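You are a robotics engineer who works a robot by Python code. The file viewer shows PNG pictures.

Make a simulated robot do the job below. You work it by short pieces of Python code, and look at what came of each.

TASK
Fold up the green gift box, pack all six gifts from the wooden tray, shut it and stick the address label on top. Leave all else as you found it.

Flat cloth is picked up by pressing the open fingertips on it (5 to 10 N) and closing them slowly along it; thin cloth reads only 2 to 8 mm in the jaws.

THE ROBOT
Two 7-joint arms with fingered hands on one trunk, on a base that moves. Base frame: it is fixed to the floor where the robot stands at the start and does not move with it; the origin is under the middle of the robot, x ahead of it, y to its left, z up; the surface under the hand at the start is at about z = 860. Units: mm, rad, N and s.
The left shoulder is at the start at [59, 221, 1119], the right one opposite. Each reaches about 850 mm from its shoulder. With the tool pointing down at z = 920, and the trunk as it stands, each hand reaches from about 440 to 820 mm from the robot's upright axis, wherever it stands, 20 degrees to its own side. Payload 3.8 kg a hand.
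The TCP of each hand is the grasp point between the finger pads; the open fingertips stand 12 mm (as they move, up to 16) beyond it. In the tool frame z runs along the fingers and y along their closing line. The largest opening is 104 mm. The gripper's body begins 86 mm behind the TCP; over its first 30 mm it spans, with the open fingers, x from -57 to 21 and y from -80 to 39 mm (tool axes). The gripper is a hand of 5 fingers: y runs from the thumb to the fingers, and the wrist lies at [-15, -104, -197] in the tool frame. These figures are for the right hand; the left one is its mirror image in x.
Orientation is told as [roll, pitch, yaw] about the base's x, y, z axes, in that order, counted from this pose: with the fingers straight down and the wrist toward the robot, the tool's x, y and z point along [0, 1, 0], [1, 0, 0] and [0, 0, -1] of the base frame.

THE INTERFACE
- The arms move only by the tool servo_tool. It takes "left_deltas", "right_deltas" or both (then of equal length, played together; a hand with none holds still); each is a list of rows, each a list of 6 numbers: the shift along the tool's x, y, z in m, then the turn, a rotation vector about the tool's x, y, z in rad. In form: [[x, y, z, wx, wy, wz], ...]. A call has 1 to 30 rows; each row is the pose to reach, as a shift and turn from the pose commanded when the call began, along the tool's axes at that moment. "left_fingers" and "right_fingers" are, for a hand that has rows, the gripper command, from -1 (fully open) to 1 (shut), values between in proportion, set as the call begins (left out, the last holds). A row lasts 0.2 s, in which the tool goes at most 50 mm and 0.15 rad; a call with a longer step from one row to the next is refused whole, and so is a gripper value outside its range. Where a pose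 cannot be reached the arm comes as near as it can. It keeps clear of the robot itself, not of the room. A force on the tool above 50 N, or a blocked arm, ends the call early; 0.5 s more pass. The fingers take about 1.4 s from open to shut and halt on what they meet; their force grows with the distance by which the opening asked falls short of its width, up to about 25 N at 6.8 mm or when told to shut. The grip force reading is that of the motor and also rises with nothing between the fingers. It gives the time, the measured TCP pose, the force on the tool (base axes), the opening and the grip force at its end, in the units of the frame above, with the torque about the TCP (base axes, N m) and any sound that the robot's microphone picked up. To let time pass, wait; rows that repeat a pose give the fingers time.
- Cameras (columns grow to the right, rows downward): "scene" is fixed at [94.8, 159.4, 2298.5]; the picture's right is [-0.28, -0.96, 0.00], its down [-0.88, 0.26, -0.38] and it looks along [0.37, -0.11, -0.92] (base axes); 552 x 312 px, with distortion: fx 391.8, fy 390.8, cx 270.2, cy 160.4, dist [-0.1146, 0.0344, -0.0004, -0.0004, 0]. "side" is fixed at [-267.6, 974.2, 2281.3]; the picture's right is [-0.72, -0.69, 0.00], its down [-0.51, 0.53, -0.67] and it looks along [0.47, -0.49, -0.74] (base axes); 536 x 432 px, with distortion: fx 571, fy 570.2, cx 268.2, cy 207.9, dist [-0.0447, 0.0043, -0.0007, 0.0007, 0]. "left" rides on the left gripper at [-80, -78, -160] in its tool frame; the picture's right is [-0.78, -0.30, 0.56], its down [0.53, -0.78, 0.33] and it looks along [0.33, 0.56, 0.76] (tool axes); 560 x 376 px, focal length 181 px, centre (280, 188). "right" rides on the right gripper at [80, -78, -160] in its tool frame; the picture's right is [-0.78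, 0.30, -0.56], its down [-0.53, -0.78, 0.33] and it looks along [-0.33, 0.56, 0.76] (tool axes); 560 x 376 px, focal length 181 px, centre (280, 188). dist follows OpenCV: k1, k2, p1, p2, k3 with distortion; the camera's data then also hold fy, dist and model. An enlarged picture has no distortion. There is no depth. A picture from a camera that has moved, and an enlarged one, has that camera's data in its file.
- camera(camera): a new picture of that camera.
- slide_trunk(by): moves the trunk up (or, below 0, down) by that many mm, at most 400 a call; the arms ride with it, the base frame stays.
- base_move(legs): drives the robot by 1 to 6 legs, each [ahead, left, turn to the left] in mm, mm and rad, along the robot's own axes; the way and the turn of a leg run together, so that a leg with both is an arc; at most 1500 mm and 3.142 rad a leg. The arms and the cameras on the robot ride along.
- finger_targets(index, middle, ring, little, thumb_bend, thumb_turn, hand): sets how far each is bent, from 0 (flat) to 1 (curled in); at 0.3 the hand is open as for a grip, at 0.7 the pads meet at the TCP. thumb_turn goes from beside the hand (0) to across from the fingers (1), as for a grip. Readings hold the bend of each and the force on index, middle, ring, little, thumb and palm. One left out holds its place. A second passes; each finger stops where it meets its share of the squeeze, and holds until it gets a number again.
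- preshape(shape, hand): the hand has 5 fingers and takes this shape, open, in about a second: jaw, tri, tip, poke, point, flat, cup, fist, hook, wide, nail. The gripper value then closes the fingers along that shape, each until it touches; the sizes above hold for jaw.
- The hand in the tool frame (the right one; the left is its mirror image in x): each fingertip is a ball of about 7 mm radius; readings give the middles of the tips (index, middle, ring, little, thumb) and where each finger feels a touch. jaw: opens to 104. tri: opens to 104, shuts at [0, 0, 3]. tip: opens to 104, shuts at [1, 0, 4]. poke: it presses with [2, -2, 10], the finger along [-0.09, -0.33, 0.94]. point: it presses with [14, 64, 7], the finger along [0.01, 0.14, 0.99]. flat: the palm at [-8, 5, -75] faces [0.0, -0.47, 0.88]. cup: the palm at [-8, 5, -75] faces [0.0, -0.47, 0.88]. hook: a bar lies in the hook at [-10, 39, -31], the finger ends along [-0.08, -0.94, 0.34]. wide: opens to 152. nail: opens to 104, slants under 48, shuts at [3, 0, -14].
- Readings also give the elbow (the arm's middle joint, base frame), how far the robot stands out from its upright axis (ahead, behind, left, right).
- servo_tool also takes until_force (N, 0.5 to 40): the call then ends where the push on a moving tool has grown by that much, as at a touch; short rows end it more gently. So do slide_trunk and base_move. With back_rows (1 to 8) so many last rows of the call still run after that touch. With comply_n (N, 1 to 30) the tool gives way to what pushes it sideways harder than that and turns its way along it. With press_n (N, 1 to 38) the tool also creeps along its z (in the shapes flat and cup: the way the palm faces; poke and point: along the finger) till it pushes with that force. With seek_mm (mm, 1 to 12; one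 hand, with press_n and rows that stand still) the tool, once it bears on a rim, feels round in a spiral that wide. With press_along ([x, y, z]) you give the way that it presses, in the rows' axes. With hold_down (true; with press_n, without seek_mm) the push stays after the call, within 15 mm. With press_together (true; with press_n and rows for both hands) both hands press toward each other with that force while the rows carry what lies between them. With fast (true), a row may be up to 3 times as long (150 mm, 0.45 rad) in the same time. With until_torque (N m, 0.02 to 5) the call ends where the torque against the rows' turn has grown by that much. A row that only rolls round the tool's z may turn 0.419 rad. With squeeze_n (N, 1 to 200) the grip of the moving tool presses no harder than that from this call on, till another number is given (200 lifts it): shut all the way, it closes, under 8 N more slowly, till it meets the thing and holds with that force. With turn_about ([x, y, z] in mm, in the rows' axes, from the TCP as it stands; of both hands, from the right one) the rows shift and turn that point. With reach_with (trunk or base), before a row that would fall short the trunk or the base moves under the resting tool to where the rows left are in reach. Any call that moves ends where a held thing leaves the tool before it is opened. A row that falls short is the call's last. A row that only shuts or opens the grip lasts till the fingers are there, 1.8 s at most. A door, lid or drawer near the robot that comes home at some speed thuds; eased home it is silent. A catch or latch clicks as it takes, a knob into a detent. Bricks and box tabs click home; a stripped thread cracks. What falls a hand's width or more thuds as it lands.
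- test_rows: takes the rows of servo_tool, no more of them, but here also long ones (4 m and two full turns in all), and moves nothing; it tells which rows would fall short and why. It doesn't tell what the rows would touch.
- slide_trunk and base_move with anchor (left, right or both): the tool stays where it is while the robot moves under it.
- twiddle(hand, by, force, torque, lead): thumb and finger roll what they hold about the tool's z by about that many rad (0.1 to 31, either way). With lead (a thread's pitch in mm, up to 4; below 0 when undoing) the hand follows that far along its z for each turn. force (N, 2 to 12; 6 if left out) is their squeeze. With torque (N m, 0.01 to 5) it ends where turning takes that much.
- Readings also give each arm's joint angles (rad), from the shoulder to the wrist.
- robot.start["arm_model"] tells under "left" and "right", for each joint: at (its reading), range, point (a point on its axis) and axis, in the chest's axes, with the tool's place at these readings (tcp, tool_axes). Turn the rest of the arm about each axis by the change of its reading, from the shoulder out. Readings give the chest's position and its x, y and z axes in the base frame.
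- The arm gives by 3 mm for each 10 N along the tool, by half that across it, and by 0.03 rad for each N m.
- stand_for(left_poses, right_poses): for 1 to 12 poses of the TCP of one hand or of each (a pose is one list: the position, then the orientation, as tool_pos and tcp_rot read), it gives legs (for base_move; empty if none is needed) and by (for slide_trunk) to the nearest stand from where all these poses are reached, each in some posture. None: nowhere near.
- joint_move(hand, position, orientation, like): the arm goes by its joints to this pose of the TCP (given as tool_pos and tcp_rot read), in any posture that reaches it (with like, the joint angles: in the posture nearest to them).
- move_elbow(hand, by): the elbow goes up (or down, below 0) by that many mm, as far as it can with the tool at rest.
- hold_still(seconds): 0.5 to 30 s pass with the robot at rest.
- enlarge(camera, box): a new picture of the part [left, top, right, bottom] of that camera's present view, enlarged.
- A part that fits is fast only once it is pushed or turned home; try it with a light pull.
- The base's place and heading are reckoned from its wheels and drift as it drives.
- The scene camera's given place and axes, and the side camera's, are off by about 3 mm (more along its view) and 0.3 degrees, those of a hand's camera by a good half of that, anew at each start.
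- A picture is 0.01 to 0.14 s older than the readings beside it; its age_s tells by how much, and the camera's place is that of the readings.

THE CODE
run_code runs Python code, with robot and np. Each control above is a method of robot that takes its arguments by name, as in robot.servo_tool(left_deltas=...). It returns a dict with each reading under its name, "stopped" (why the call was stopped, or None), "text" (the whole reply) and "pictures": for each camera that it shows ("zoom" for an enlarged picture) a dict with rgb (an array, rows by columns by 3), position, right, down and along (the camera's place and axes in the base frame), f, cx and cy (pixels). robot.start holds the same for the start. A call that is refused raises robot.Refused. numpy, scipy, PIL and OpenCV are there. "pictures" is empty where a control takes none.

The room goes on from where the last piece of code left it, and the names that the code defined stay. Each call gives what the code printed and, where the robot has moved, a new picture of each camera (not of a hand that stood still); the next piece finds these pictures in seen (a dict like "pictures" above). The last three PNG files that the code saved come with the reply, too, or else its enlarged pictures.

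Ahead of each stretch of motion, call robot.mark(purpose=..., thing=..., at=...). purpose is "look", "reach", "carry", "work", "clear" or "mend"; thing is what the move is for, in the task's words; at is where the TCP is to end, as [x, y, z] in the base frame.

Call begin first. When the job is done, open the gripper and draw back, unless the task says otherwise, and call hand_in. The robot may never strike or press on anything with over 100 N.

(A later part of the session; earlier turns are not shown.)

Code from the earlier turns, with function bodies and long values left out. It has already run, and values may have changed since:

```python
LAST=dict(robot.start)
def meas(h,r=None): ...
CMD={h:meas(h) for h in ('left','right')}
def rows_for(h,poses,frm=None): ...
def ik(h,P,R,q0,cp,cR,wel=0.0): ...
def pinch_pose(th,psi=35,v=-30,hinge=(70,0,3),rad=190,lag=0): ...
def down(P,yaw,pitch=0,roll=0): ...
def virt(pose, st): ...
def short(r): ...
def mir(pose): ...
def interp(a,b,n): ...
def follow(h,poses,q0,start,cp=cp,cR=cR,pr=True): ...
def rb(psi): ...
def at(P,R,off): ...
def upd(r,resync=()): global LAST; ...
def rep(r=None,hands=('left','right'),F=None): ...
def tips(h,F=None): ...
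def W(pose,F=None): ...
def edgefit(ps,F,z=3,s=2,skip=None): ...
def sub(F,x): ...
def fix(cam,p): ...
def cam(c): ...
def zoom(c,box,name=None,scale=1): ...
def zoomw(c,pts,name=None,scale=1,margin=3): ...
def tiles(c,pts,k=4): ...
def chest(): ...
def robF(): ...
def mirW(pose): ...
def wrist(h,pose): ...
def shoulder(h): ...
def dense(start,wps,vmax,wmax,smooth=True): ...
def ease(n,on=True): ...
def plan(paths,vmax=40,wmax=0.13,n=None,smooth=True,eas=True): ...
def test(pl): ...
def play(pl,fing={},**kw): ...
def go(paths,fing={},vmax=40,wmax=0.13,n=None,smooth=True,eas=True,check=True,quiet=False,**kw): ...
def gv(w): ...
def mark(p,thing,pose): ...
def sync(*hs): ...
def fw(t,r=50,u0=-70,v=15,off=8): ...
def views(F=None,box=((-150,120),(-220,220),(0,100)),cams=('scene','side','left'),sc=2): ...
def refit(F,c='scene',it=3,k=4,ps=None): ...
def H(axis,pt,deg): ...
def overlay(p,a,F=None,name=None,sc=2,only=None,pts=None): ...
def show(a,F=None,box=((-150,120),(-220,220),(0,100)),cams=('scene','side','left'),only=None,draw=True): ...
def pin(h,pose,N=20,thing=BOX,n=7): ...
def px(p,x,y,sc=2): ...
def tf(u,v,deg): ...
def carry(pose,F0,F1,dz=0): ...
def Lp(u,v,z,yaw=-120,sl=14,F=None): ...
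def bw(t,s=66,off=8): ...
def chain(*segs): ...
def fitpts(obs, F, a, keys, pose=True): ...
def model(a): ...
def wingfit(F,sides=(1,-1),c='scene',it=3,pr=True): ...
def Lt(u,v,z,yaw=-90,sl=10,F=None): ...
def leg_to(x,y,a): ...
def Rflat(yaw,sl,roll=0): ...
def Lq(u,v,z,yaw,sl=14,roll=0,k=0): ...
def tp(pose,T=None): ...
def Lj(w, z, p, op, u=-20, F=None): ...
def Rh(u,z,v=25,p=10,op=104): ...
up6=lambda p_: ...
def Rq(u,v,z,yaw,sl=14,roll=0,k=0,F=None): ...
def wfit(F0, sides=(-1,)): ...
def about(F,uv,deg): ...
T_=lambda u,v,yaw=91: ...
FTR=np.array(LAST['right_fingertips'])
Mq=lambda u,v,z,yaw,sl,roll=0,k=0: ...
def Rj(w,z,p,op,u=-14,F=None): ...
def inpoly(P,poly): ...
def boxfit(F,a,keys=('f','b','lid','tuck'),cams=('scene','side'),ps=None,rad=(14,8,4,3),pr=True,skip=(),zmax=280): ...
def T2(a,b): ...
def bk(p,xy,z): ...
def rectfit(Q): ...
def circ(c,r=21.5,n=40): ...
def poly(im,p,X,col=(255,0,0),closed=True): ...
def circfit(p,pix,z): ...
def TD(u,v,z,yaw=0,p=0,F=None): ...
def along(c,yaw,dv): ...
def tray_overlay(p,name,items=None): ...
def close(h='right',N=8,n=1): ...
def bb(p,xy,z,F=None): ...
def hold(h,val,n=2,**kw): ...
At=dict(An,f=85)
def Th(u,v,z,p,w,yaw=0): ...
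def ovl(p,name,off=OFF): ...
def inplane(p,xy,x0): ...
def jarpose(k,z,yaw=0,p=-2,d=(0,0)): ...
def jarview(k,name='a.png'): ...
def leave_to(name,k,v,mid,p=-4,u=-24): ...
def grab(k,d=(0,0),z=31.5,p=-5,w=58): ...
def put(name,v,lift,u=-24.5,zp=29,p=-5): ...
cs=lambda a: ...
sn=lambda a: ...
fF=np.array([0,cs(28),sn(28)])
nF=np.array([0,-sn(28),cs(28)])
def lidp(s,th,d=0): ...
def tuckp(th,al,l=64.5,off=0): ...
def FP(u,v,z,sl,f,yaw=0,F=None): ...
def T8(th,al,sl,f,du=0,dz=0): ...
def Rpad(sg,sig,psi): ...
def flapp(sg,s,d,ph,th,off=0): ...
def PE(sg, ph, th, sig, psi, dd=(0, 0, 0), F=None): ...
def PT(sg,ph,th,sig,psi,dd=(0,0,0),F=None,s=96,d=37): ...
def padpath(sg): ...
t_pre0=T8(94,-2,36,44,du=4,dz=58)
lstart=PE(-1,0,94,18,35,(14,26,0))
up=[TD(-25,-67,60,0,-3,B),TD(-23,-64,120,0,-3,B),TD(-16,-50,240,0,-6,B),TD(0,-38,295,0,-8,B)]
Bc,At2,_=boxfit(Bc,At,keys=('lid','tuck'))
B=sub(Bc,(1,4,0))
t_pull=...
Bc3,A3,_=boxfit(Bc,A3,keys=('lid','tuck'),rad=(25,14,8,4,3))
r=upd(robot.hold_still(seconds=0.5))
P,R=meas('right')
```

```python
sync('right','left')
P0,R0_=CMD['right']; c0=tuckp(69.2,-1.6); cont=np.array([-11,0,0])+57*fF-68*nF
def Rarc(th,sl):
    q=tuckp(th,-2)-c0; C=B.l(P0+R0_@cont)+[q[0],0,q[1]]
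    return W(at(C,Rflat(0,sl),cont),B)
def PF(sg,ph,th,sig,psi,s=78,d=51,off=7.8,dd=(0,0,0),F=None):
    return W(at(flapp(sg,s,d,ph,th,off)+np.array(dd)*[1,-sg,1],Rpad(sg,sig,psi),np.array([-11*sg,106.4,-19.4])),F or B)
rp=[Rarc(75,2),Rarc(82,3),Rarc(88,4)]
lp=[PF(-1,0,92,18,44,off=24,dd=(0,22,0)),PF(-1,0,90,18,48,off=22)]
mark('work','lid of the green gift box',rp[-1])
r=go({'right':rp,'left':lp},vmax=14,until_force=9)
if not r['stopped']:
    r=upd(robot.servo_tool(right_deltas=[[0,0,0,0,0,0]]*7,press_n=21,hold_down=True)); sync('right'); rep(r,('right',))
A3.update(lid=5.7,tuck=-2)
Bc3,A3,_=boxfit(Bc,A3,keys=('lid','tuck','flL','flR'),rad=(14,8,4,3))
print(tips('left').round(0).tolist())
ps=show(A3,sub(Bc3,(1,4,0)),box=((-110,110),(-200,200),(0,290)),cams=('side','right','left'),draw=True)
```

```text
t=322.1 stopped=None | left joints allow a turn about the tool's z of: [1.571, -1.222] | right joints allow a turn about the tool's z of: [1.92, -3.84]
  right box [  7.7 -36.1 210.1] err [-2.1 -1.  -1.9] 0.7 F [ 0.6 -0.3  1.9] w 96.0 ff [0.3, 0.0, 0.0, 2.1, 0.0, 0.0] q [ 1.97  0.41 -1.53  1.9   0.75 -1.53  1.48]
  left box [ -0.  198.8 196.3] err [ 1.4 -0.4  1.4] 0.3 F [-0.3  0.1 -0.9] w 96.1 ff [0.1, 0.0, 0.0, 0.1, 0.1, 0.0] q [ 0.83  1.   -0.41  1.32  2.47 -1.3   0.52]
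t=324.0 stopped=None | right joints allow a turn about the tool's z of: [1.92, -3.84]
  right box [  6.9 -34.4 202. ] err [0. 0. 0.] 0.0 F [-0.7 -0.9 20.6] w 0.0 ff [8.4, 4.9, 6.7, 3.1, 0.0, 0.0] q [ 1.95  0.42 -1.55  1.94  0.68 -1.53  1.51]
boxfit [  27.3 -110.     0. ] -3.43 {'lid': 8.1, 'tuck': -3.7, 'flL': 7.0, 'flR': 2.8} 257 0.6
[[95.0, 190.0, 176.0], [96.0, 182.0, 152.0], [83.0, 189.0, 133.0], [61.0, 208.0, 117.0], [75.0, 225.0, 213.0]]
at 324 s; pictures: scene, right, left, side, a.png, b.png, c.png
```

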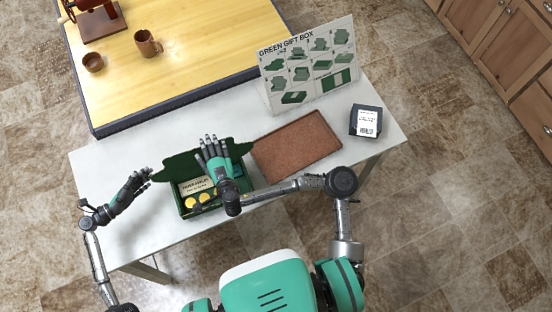

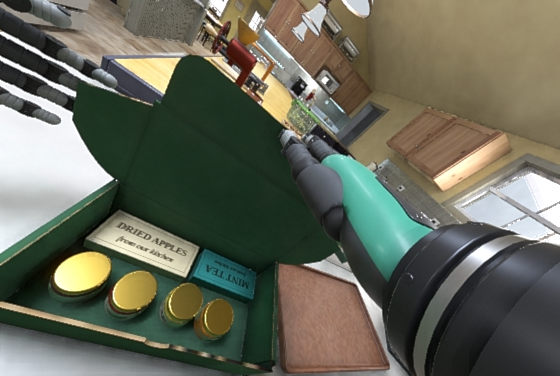

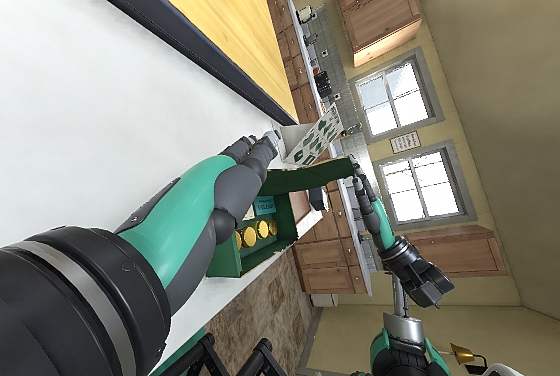

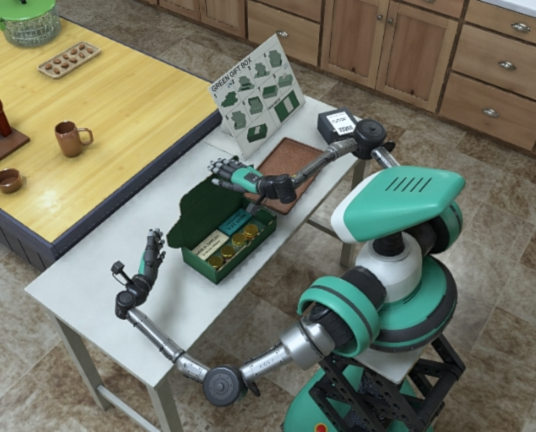

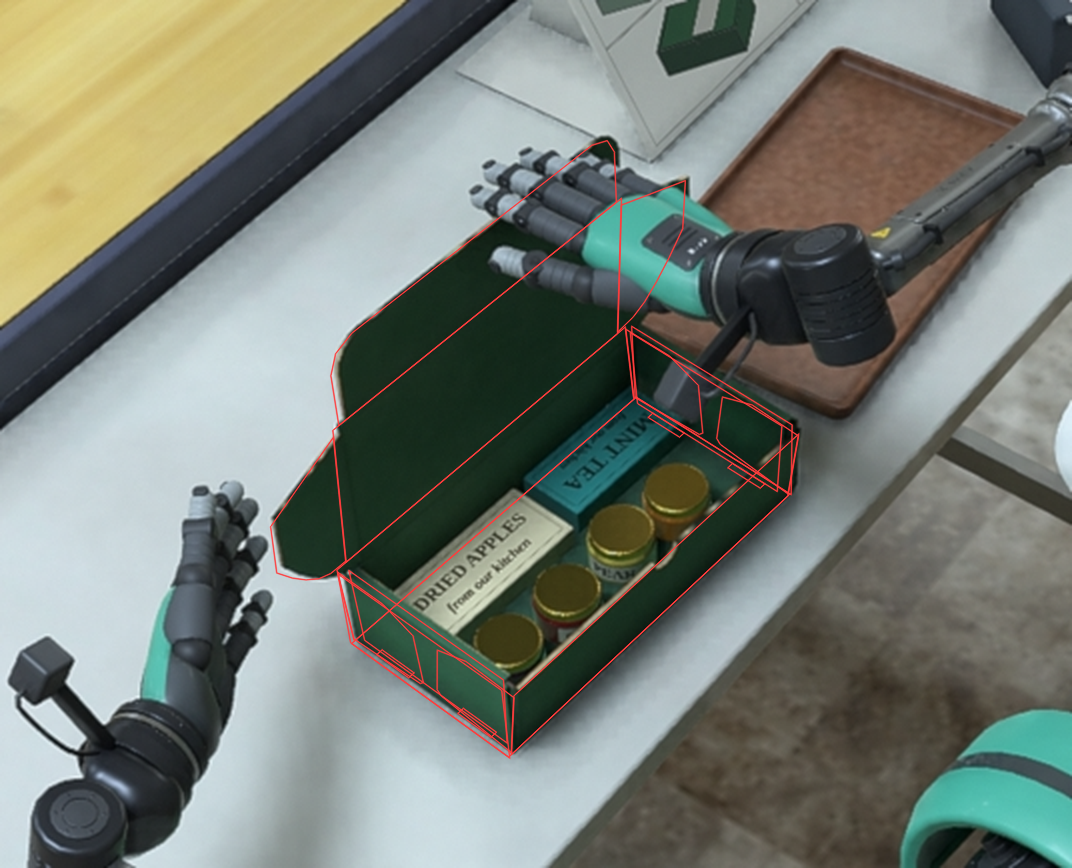

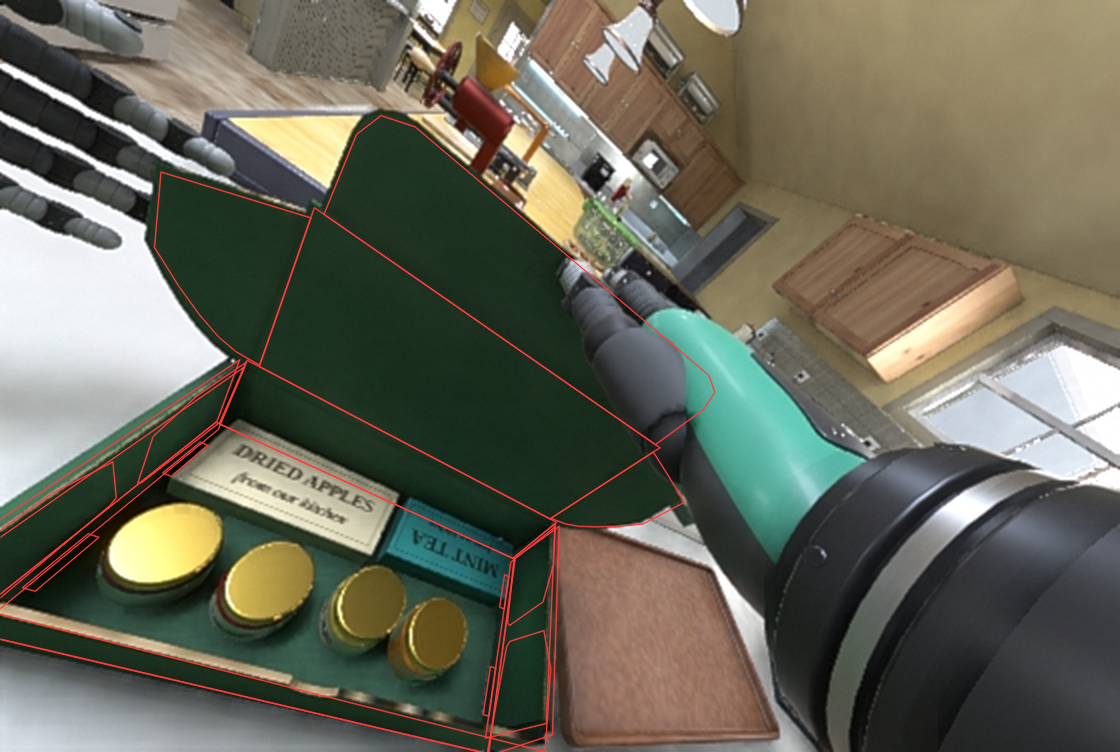

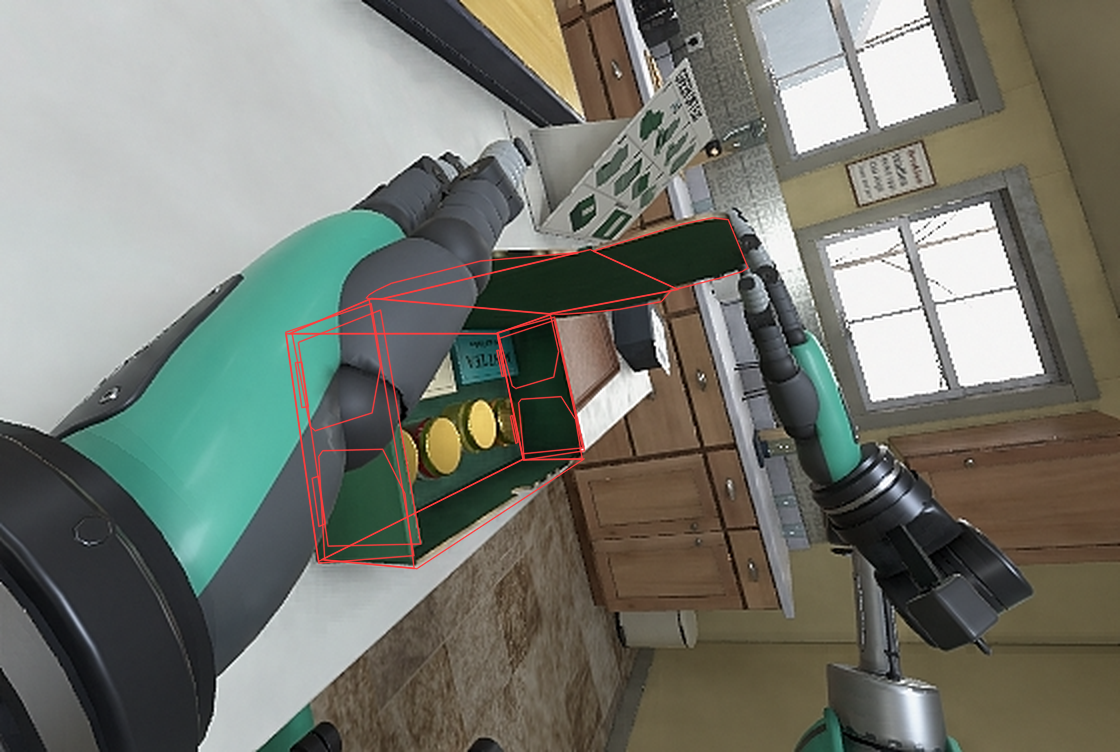

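```python
Bc=Bc3; B=sub(Bc,(1,4,0)); th=85.6; sync('left')
lp=[PF(-1,7,th,18,48,off=12),PF(-1,22,th,18,45,off=8),PF(-1,45,th,18,38,off=7),PF(-1,70,th,18,30,off=6.5),PF(-1,92,th,18,24,off=6)]
mark('work','left flap of the lid',lp[-1])
r=go({'left':lp},vmax=12,wmax=0.07,until_force=8)
print(tips('left').round(0).tolist(),LAST['left_touch'] if 'left_touch' in r else None, LAST['right_ft_force'])
A3.update(flL=90)
Bc3,A3,_=boxfit(Bc,A3,keys=('lid','tuck','flL','flR'),rad=(20,14,8,4,3))
ps=show(A3,sub(Bc3,(1,4,0)),box=((-110,110),(-200,200),(0,290)),cams=('side','right','scene'),draw=False)
```

```text
t=330.0 stopped=None | left joints allow a turn about the tool's z of: [3.665, -2.094]
  left box [-78.8 108.5 191.1] err [-0.1  1.1  0.9] 0.3 F [ 0.4  2.  -0.4] w 96.1 ff [0.1, 1.7, 0.0, 0.0, 0.0, 0.0] q [-0.25  1.3   0.36  2.23  2.16 -0.44  0.96]
[[14.0, 140.0, 174.0], [19.0, 137.0, 148.0], [2.0, 139.0, 131.0], [-26.0, 150.0, 116.0], [-17.0, 159.0, 213.0]] [None, [11.1, 106.5, -15.4], None, None, None] [-0.2, -0.6, 21.8]
boxfit [  26.8 -110.2    0. ] -3.4 {'lid': 9.9, 'tuck': -9.0, 'flL': 89.2, 'flR': 1.4} 200 0.89
at 330 s; pictures: scene, right, left, side, a.png, b.png, c.png
```

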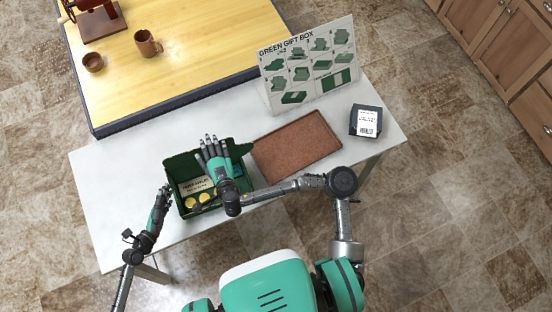

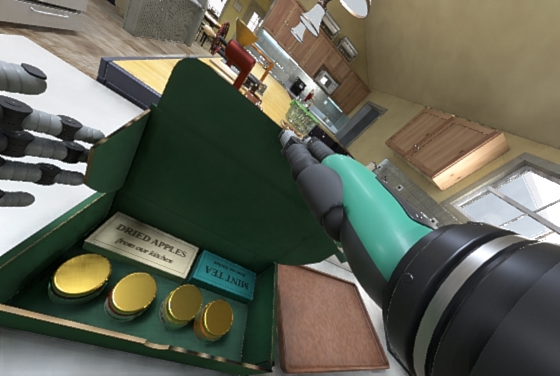

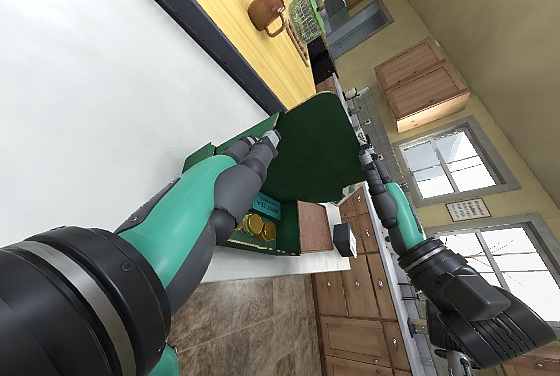

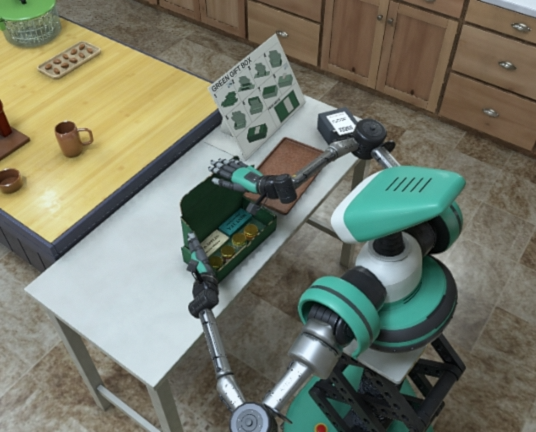

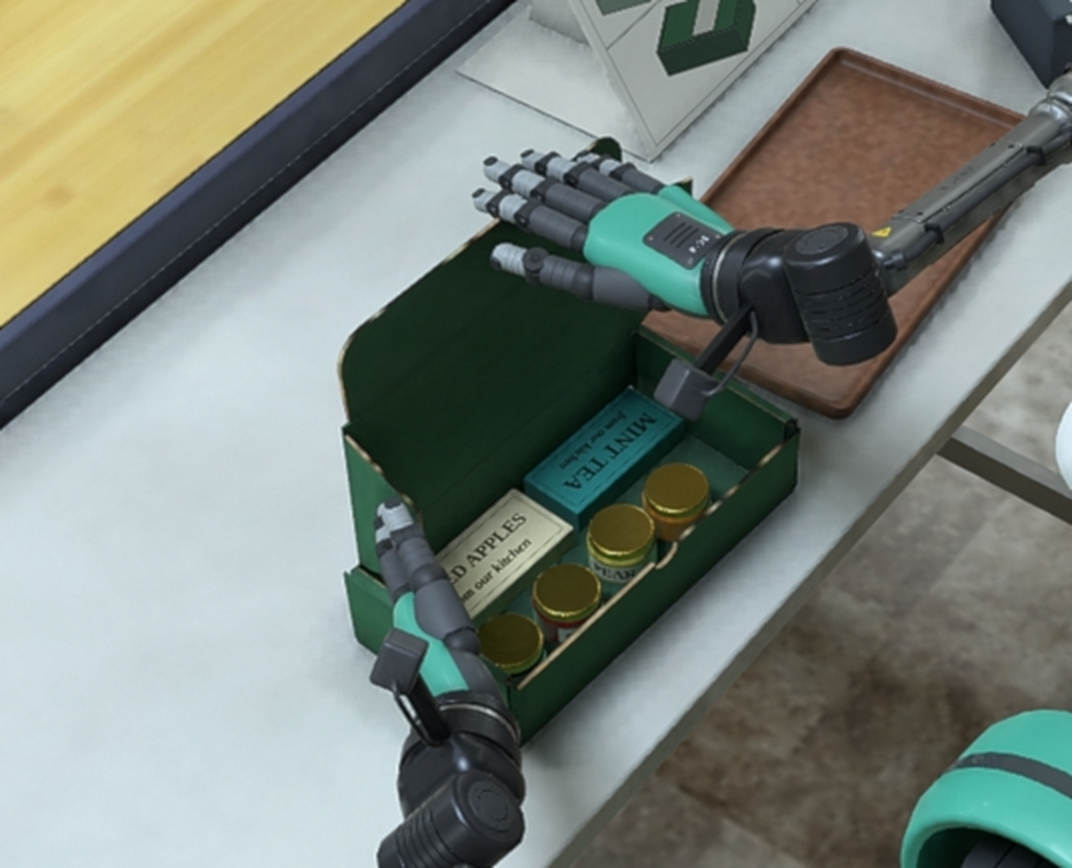

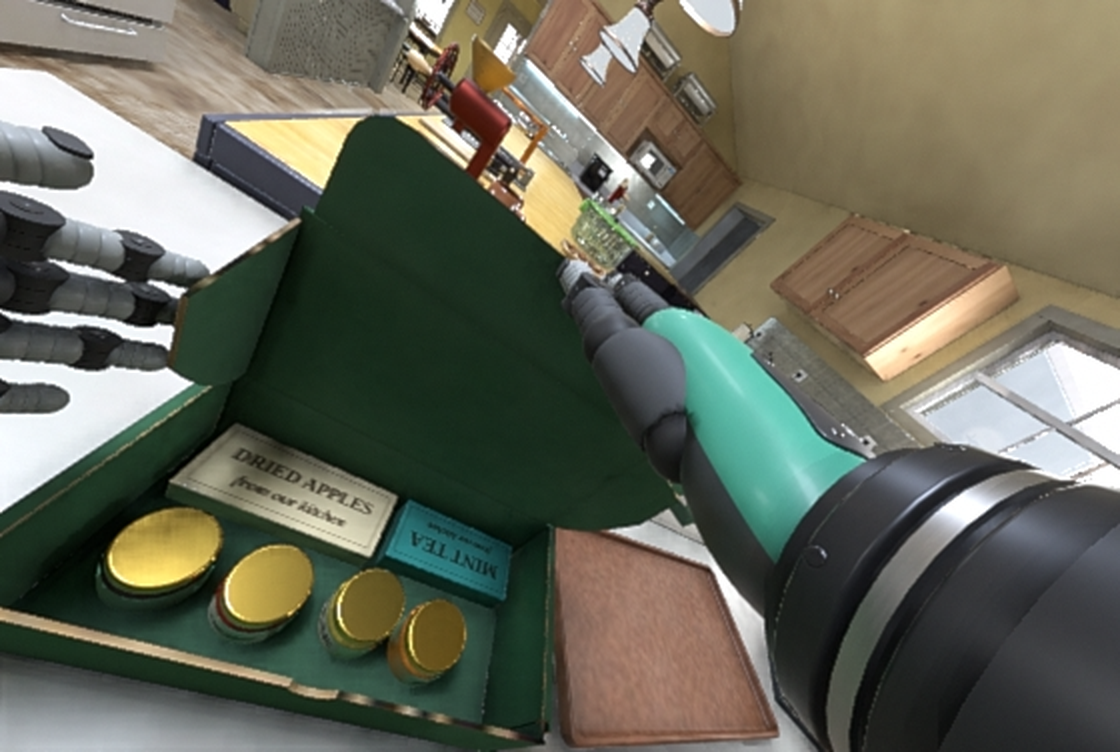

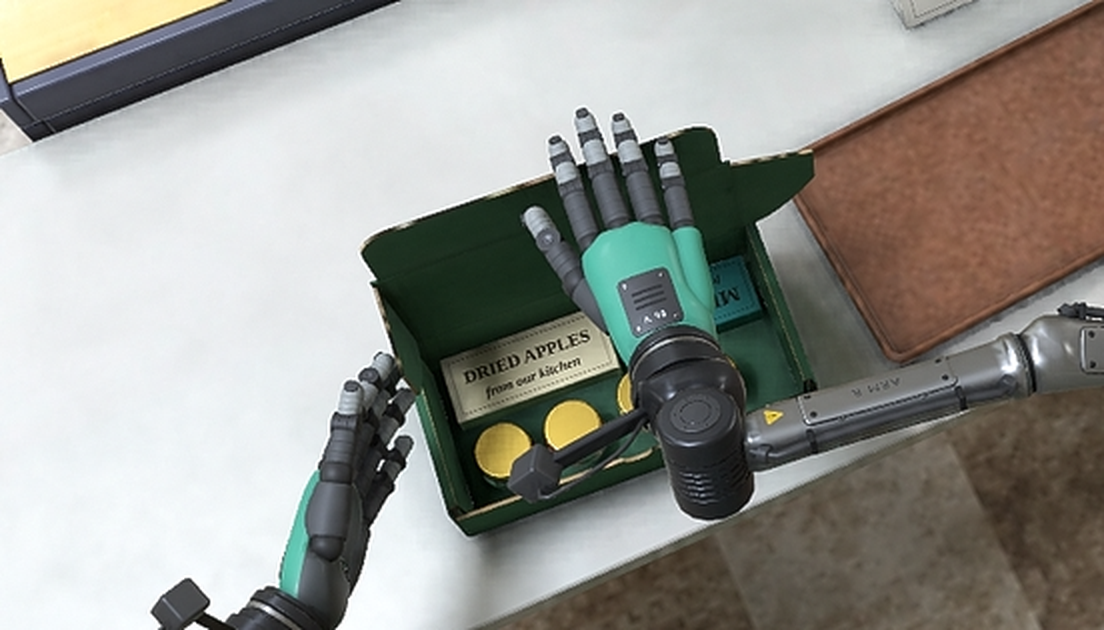

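```python
def LS(u,v,z,yaw,sl,roll=0): return W(at((u,v,z),Rflat(yaw,sl,roll),(11,106.4,-19.4)),B)
q=lidp(108,80.5,8.0); print(q)
lp=[PF(-1,72,84,18,26,off=9),LS(-8,160,150,-26,12,-78),LS(-25,120,156,-27,0,-40),LS(-5,20,166,-27,-10,-8),LS(30,-70,176,-26,-14),LS(q[0],-88,q[1],-25,-15)]
pl=plan({'left':lp},vmax=32,wmax=0.14); print(len(pl['left']),test(pl))
camL=np.array([B.l(p[0]+p[1]@np.array([-80,-78,-160])) for p in pl['left']]); P,R=meas('right'); camR=B.l(P+R@np.array([80,-78,-160]))
print(camR.round(0),np.linalg.norm(camL-camR,axis=1).round(0)); print([round(np.linalg.norm(wrist('left',p)-shoulder('left'))) for p in pl['left']])
print([B.l(wrist('left',p)).round(0).tolist() for p in pl['left'][::3]])
```

```text
[ 48.88457375 178.69846412]
18 True
[-134.   45.  313.] [237. 240. 233. 225. 217. 209. 202. 196. 193. 188. 183. 180. 181. 183.
 190. 198. 204. 207.]
[343, 341, 328, 321, 315, 308, 299, 288, 275, 264, 257, 254, 257, 267, 281, 301, 320, 331]
[[-189.0, 317.0, 210.0], [-219.0, 326.0, 214.0], [-233.0, 303.0, 205.0], [-252.0, 256.0, 195.0], [-246.0, 164.0, 176.0], [-220.0, 63.0, 168.0]]
at 330 s; pictures: scene, side
```

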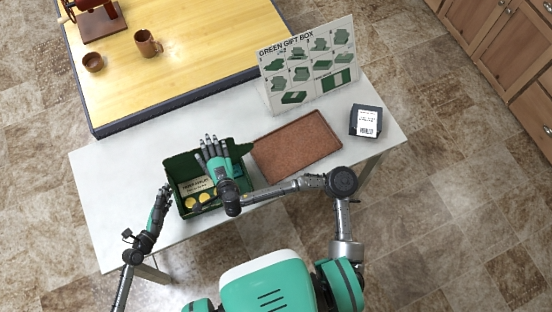

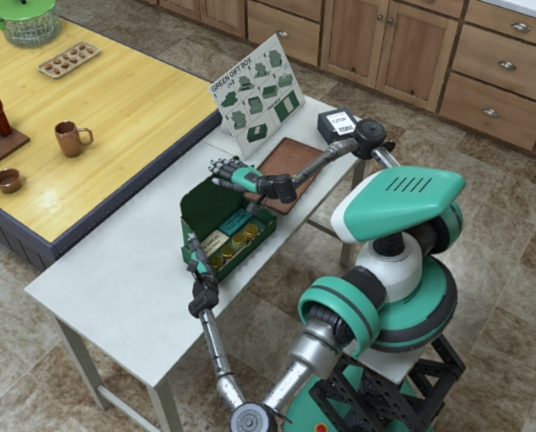

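```python
lp=[PF(-1,72,84,18,27,off=9),LS(-2,160,150,-32,12,-76),LS(-10,118,156,-42,0,-38),LS(14,20,166,-42,-10,-8),LS(36,-66,176,-30,-14),LS(q[0],-88,q[1],-25,-15)]
pl=plan({'left':lp},vmax=32,wmax=0.14); print(len(pl['left']),min(round(np.linalg.norm(wrist('left',p)-shoulder('left'))) for p in pl['left']))
mark('reach','lid of the green gift box',lp[-1])
r=go({'left':lp},vmax=32,wmax=0.14)
print(tips('left').round(0).tolist(),tips('right').round(0).tolist(), LAST['right_ft_force'],r.get('right_touch'))
A3.update(flL=45)
Bc3,A3,_=boxfit(Bc,A3,keys=('lid','tuck','flL','flR'),rad=(20,14,8,4,3))
ps=show(A3,sub(Bc3,(1,4,0)),box=((-110,110),(-200,200),(0,290)),cams=('side','right','left'),draw=True)
```

```text
19 308
t=334.3 stopped=None | left joints allow a turn about the tool's z of: [1.92, -0.524]
  left box [-14.2 -70.4  94.3] err [0.1 0.3 2.4] 0.3 F [ 0.5  0.6 -0.6] w 96.1 ff [0.1, 0.1, 0.0, 0.1, 0.1, 0.0] q [ 0.41  0.29 -0.56  2.22 -0.02 -0.9   0.39]
[[30.0, -103.0, 178.0], [49.0, -88.0, 175.0], [50.0, -64.0, 179.0], [37.0, -33.0, 173.0], [-23.0, -110.0, 167.0]] [[83.0, -22.0, 271.0], [95.0, -43.0, 272.0], [83.0, -66.0, 268.0], [60.0, -87.0, 278.0], [37.0, 6.0, 273.0]] [0.4, -0.5, 20.8] [[10.9, 80.2, -34.8], [-10.5, 79.0, -35.0], [-33.4, 81.3, -35.2], None, None]
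boxfit [  27.1 -110.2    0. ] -3.42 {'lid': 11.1, 'tuck': -10.9, 'flL': 45.4, 'flR': -0.6} 238 0.56
at 334 s; pictures: scene, left, side, a.png, b.png, c.png
```

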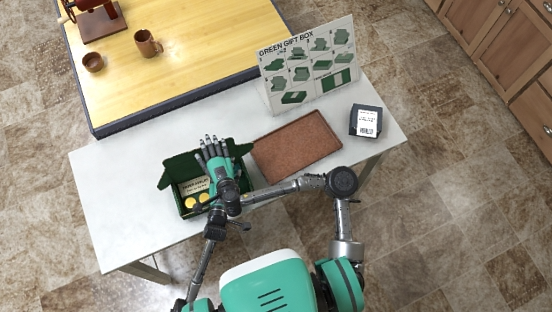

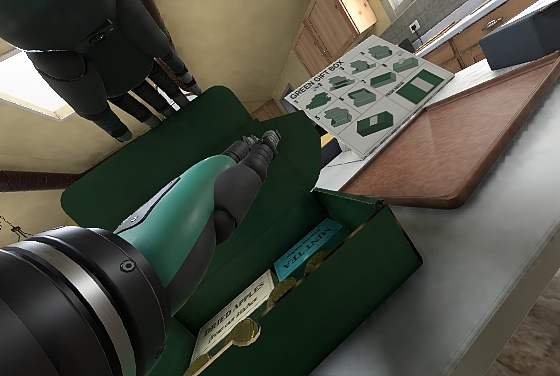

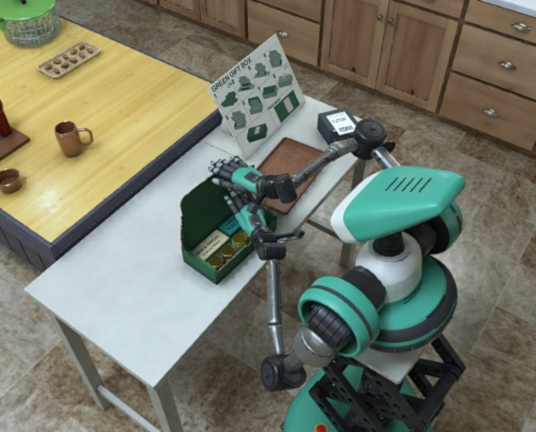

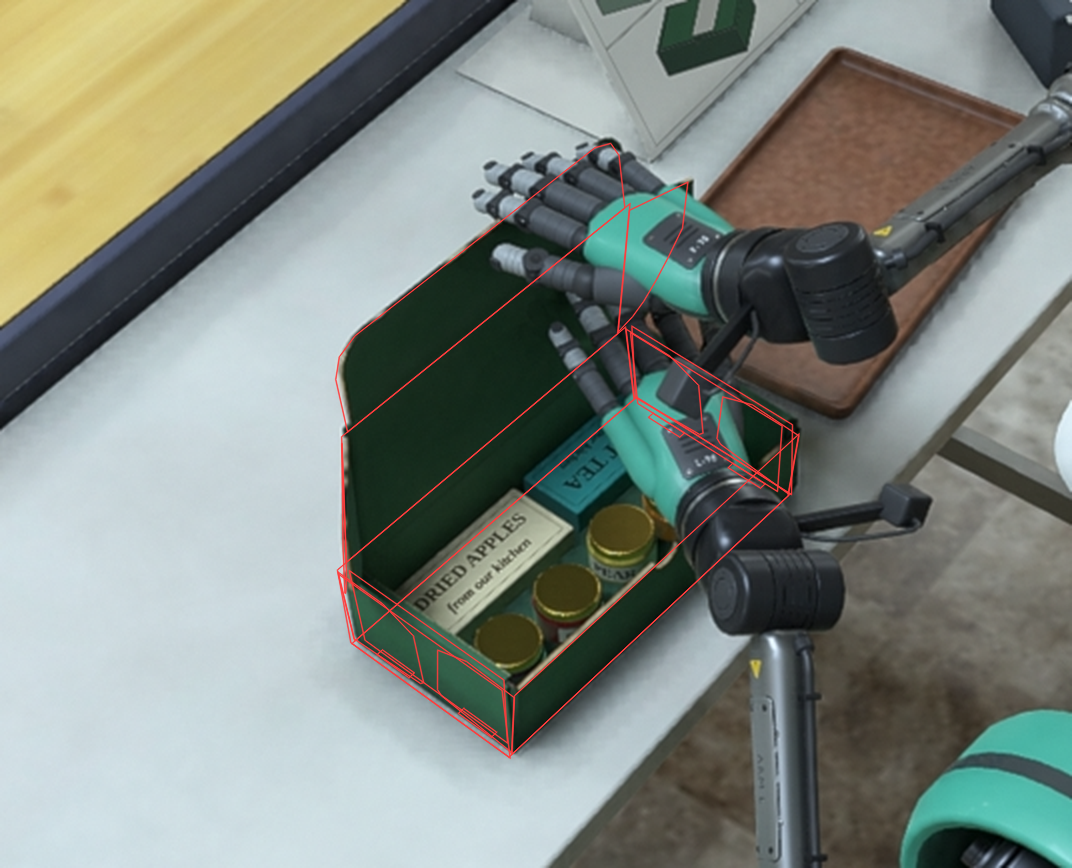

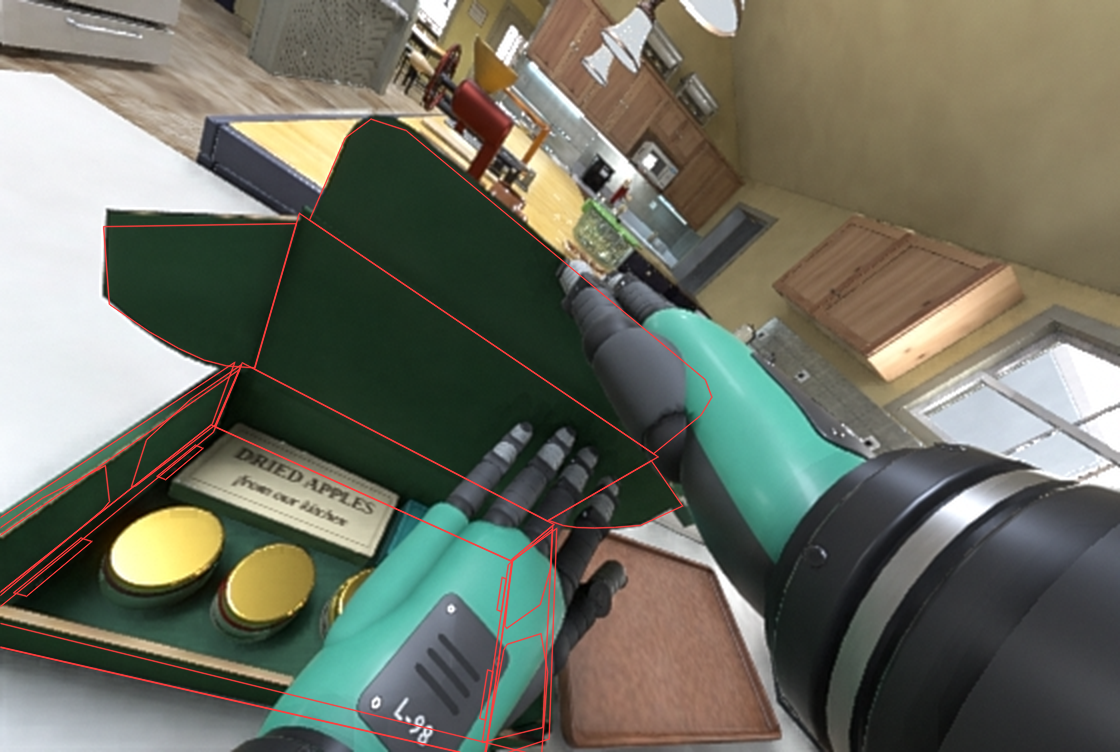

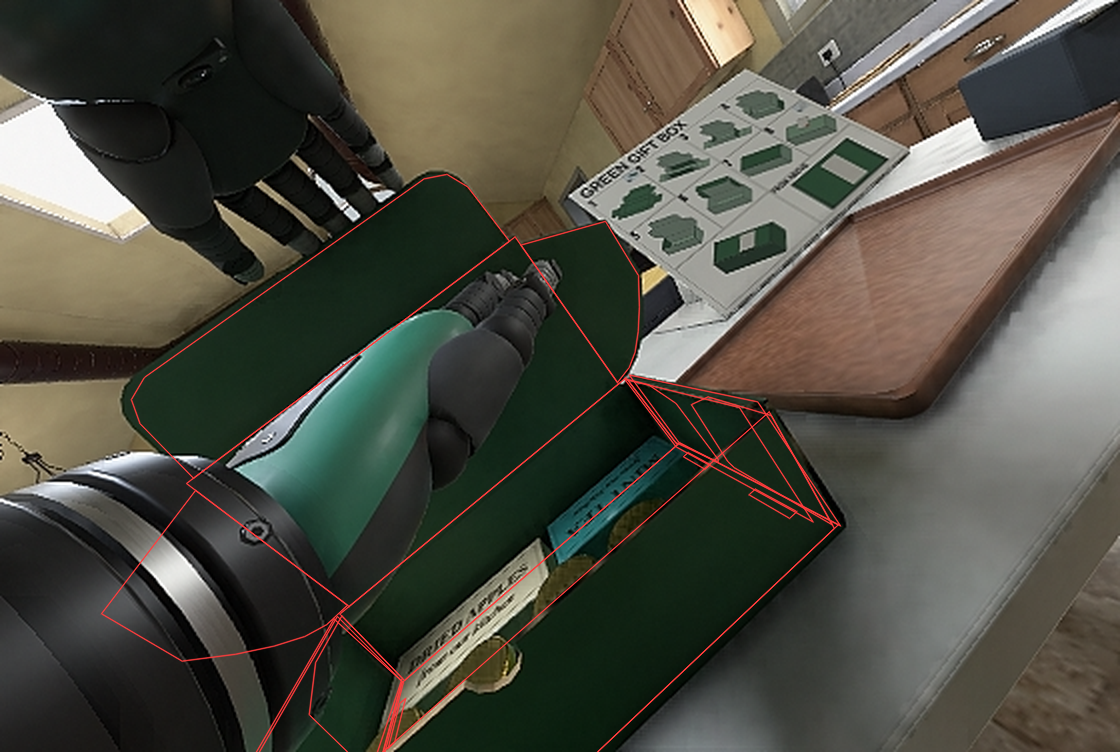

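```python
P,R=meas('right'); CMD['right']=(P-np.array([0,0,0.3*20.8]),R)
def TE(th,al,sl,f,dz=0): 
    q=tuckp(th,al); return W(at((q[0],-44.5,q[1]+dz),Rflat(0,sl),np.array([-11,0,0])+f*fF-67*nF),B)
def TBl(th,al,sl,l,off):
    q=tuckp(th,al,l,off); return W(at((q[0],-44.5,q[1]),Rflat(0,sl),(-11,106.4,-19.4)),B)
rp=[TE(82,-6,13,54,-3),TE(80,0,26,55,-3),TE(79.5,15,25,58,-2),TE(79.5,32,18,62,-2),TE(79.5,50,11,66,-2),TBl(79.5,72,10,46,4.5),TBl(79.5,97,10,45,4)]
print([tp(p,FTR)[1].round(0).tolist() for p in rp], tuckp(79.5,50,46,4.5))
mark('work','tuck flap of the lid',rp[-1])
r=go({'right':rp},vmax=13,wmax=0.09)
print(tips('right').round(0).tolist(),LAST['left_ft_force'],LAST['left_finger forces'],r.get('right_touch'))
A3.update(tuck=92,lid=14)
Bc3,A3,_=boxfit(Bc,A3,keys=('lid','tuck','flL','flR'),rad=(20,14,8,4,3))
ps=show(A3,sub(Bc3,(1,4,0)),box=((-110,110),(-200,200),(0,290)),cams=('side','right','left'),draw=True)
```

```text
[[83.0, -45.0, 260.0], [66.0, -45.0, 253.0], [46.0, -44.0, 250.0], [28.0, -45.0, 244.0], [12.0, -44.0, 231.0], [5.0, -44.0, 215.0], [6.0, -44.0, 195.0]] [ 12.26886583 232.31586946]
t=337.8 stopped=None | right joints allow a turn about the tool's z of: [1.396, -1.222]
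  right box [-90.8 -36.4 146. ] err [-1.6 -2.9  1.3] 1.7 F [ 2.8 -0.7  8.7] w 96.2 ff [0.9, 6.4, 0.7, 0.1, 0.0, 0.0] q [ 1.89  0.43 -1.55  2.18  0.81 -1.7   1.68]
[[-6.0, -24.0, 197.0], [8.0, -47.0, 197.0], [-4.0, -69.0, 197.0], [-29.0, -91.0, 202.0], [-49.0, 3.0, 207.0]] [-3.6, -0.4, -5.0] [0.0, 0.1, 7.6, 0.0, 0.0, 0.0] [[12.0, 94.5, -18.8], [-10.6, 107.9, -17.8], [-32.4, 97.0, -17.9], None, None]
boxfit [  44.6 -113.4    0. ] 0.81 {'lid': 22.4, 'tuck': 82.1, 'flL': 46.2, 'flR': 4.7} 330 0.24
at 338 s; pictures: scene, right, left, side, a.png, b.png, c.png
```

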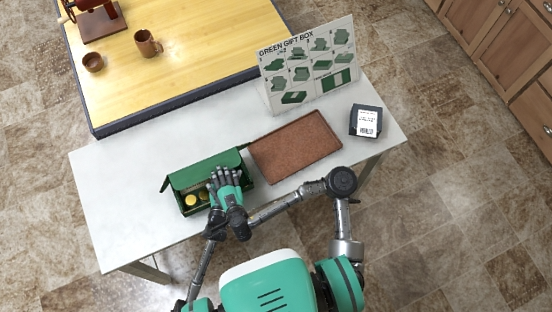

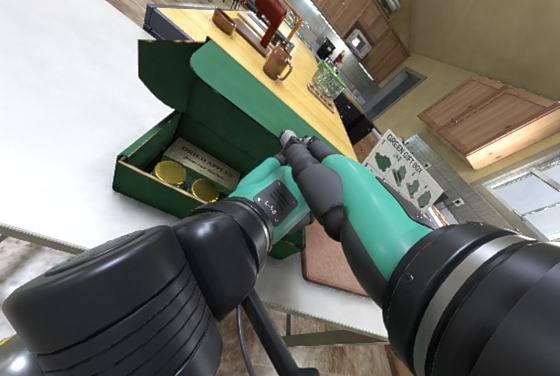

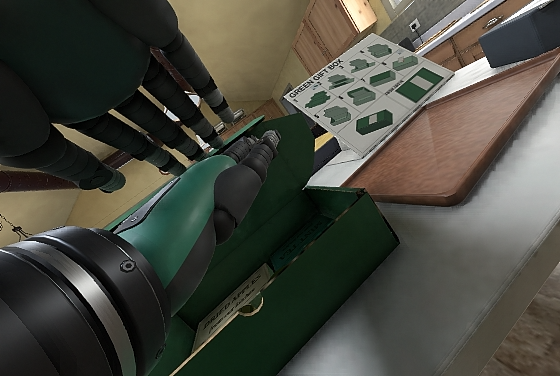

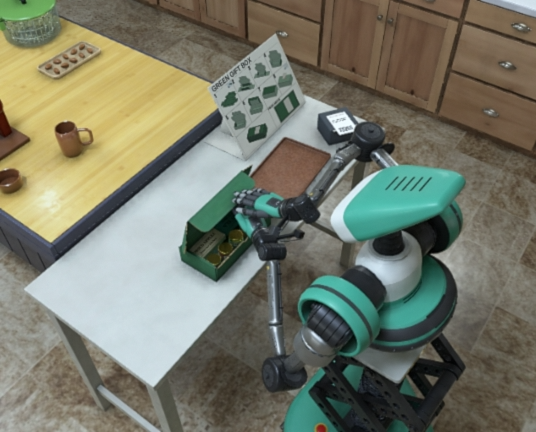

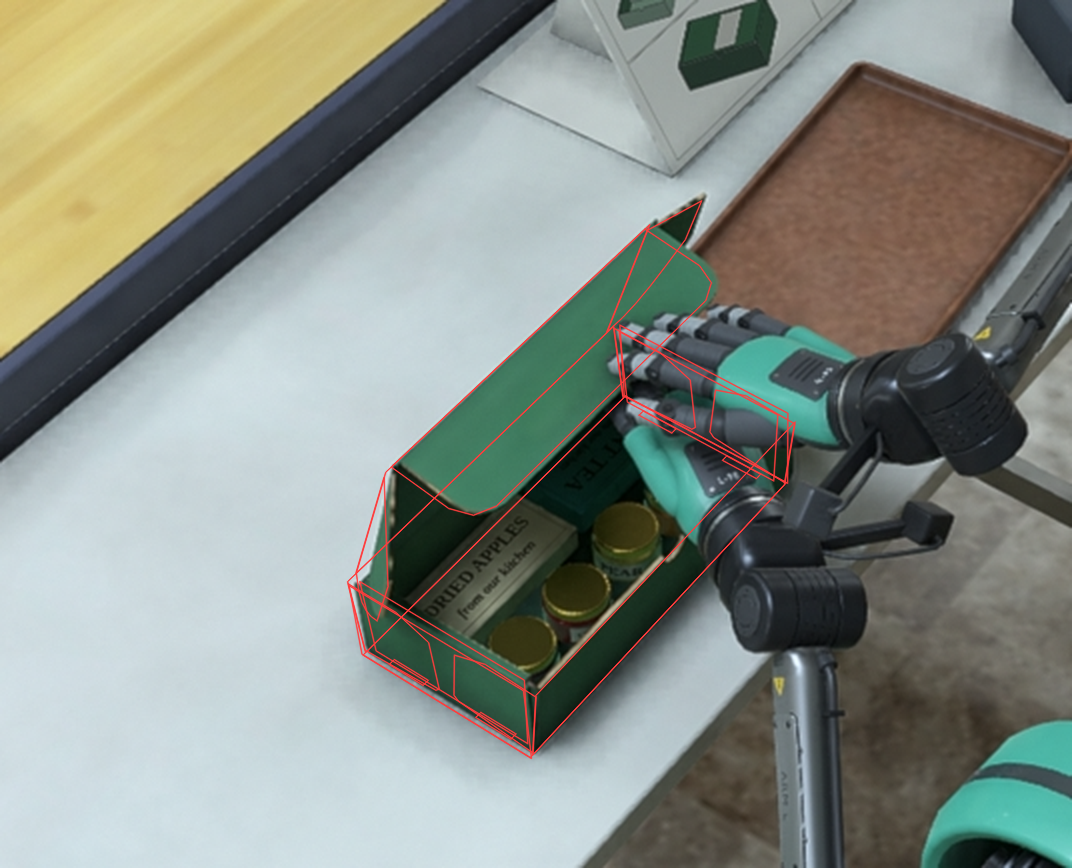

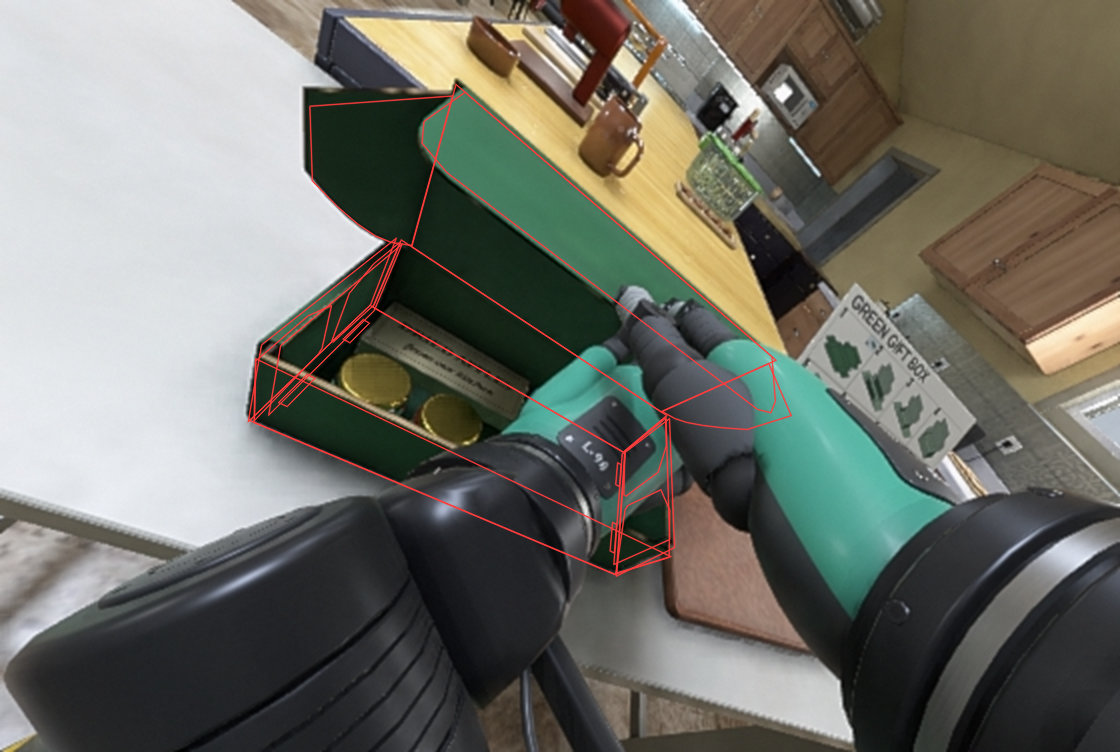

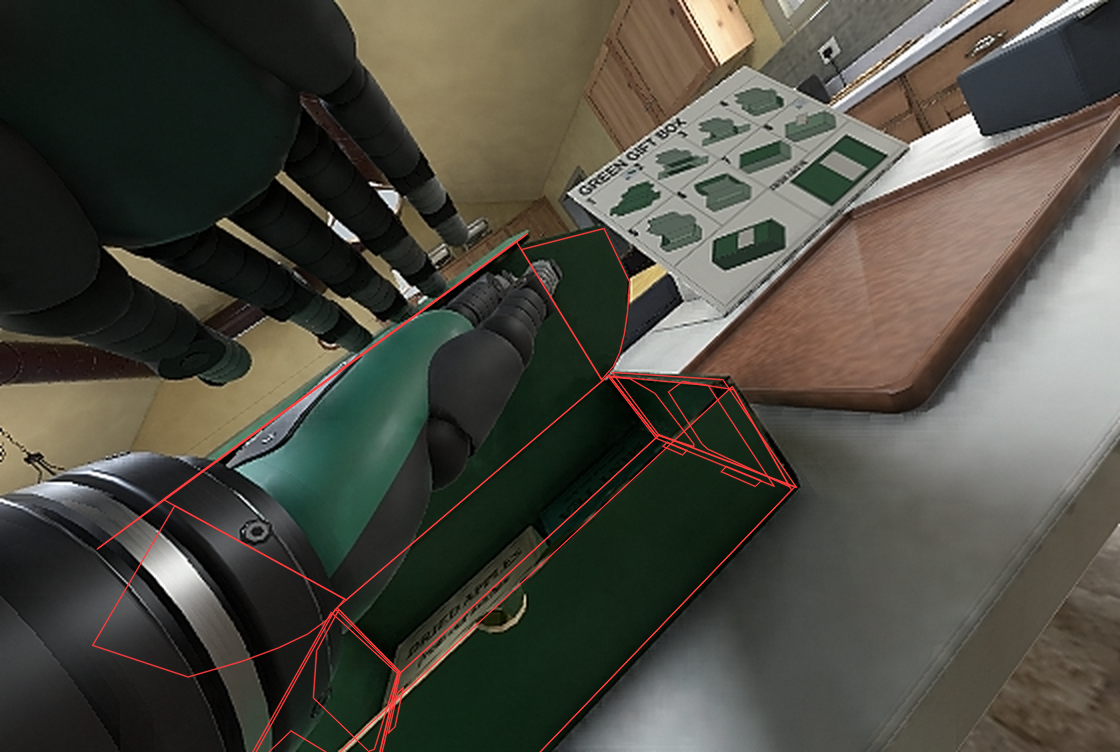

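```python
Bc=Bc3; B=sub(Bc,(1,4,0))
def RS(u,v,z,yaw,sl,roll=0): return W(at((u,v,z),Rflat(yaw,sl,roll),(-11,106.4,-19.4)),B)
print(tips('left').round(0).tolist(),tips('right').round(0).tolist())
rp=[RS(-8,-48,238,-4,12,0),RS(2,-85,274,0,13,12),RS(45,-200,255,22,15,52),PF(1,0,84,18,42,off=22,dd=(0,32,18)),PF(1,0,84,18,47,off=24,dd=(0,6,0))]
q=lidp(106,78,8.0); lt=tips('left')[1]
lp=[LS(lt[0]+1,lt[1],lt[2],-29,-15),LS(q[0],-97,q[1],-22,-15)]
mark('reach','right flap of the lid',rp[-1])
r=go({'right':rp,'left':lp},vmax=32,wmax=0.14)
print(tips('right').round(0).tolist(),tips('left').round(0).tolist())
A3.update(tuck=42,lid=11)
Bc3,A3,_=boxfit(Bc,A3,keys=('lid','tuck','flL','flR'),rad=(20,14,8,4,3))
ps=show(A3,sub(Bc3,(1,4,0)),box=((-110,110),(-200,200),(0,290)),cams=('side','right','left'),draw=True)
```

```text
[[6.0, -102.0, 174.0], [26.0, -89.0, 171.0], [27.0, -64.0, 177.0], [19.0, -33.0, 169.0], [-48.0, -105.0, 163.0]] [[-25.0, -20.0, 197.0], [-13.0, -44.0, 197.0], [-27.0, -65.0, 197.0], [-52.0, -85.0, 202.0], [-66.0, 10.0, 207.0]]
t=342.7 stopped=None | left joints allow a turn about the tool's z of: [5.061, -0.698] | right joints allow a turn about the tool's z of: [1.396, -1.745]
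  right box [  -7.5 -204.6  187.7] err [ 0.5 -1.3 -9.4] 3.1 F [0.1 0.2 0.1] w 96.2 ff [0.0, 0.0, 0.0, 0.1, 0.0, 0.0] q [ 1.12  0.88 -0.84  1.35  2.52 -1.09  0.55]
  left box [-20.  -83.4  89.6] err [-0.7 -0.4  0.8] 0.5 F [-0.1 -0.9 -0.1] w 0.1 ff [0.0, 0.1, 0.0, 0.0, 0.0, 0.0] q [ 0.48  0.22 -0.67  2.13 -0.26 -0.97  0.57]
[[88.0, -197.0, 163.0], [88.0, -188.0, 139.0], [74.0, -194.0, 121.0], [50.0, -214.0, 107.0], [71.0, -230.0, 199.0]] [[25.0, -115.0, 174.0], [44.0, -98.0, 169.0], [44.0, -75.0, 173.0], [30.0, -44.0, 168.0], [-27.0, -124.0, 162.0]]
boxfit [  44.3 -113.5    0. ] 0.85 {'lid': 10.8, 'tuck': 38.6, 'flL': 45.0, 'flR': 5.6} 348 0.2
at 343 s; pictures: scene, right, left, side, a.png, b.png, c.png
```

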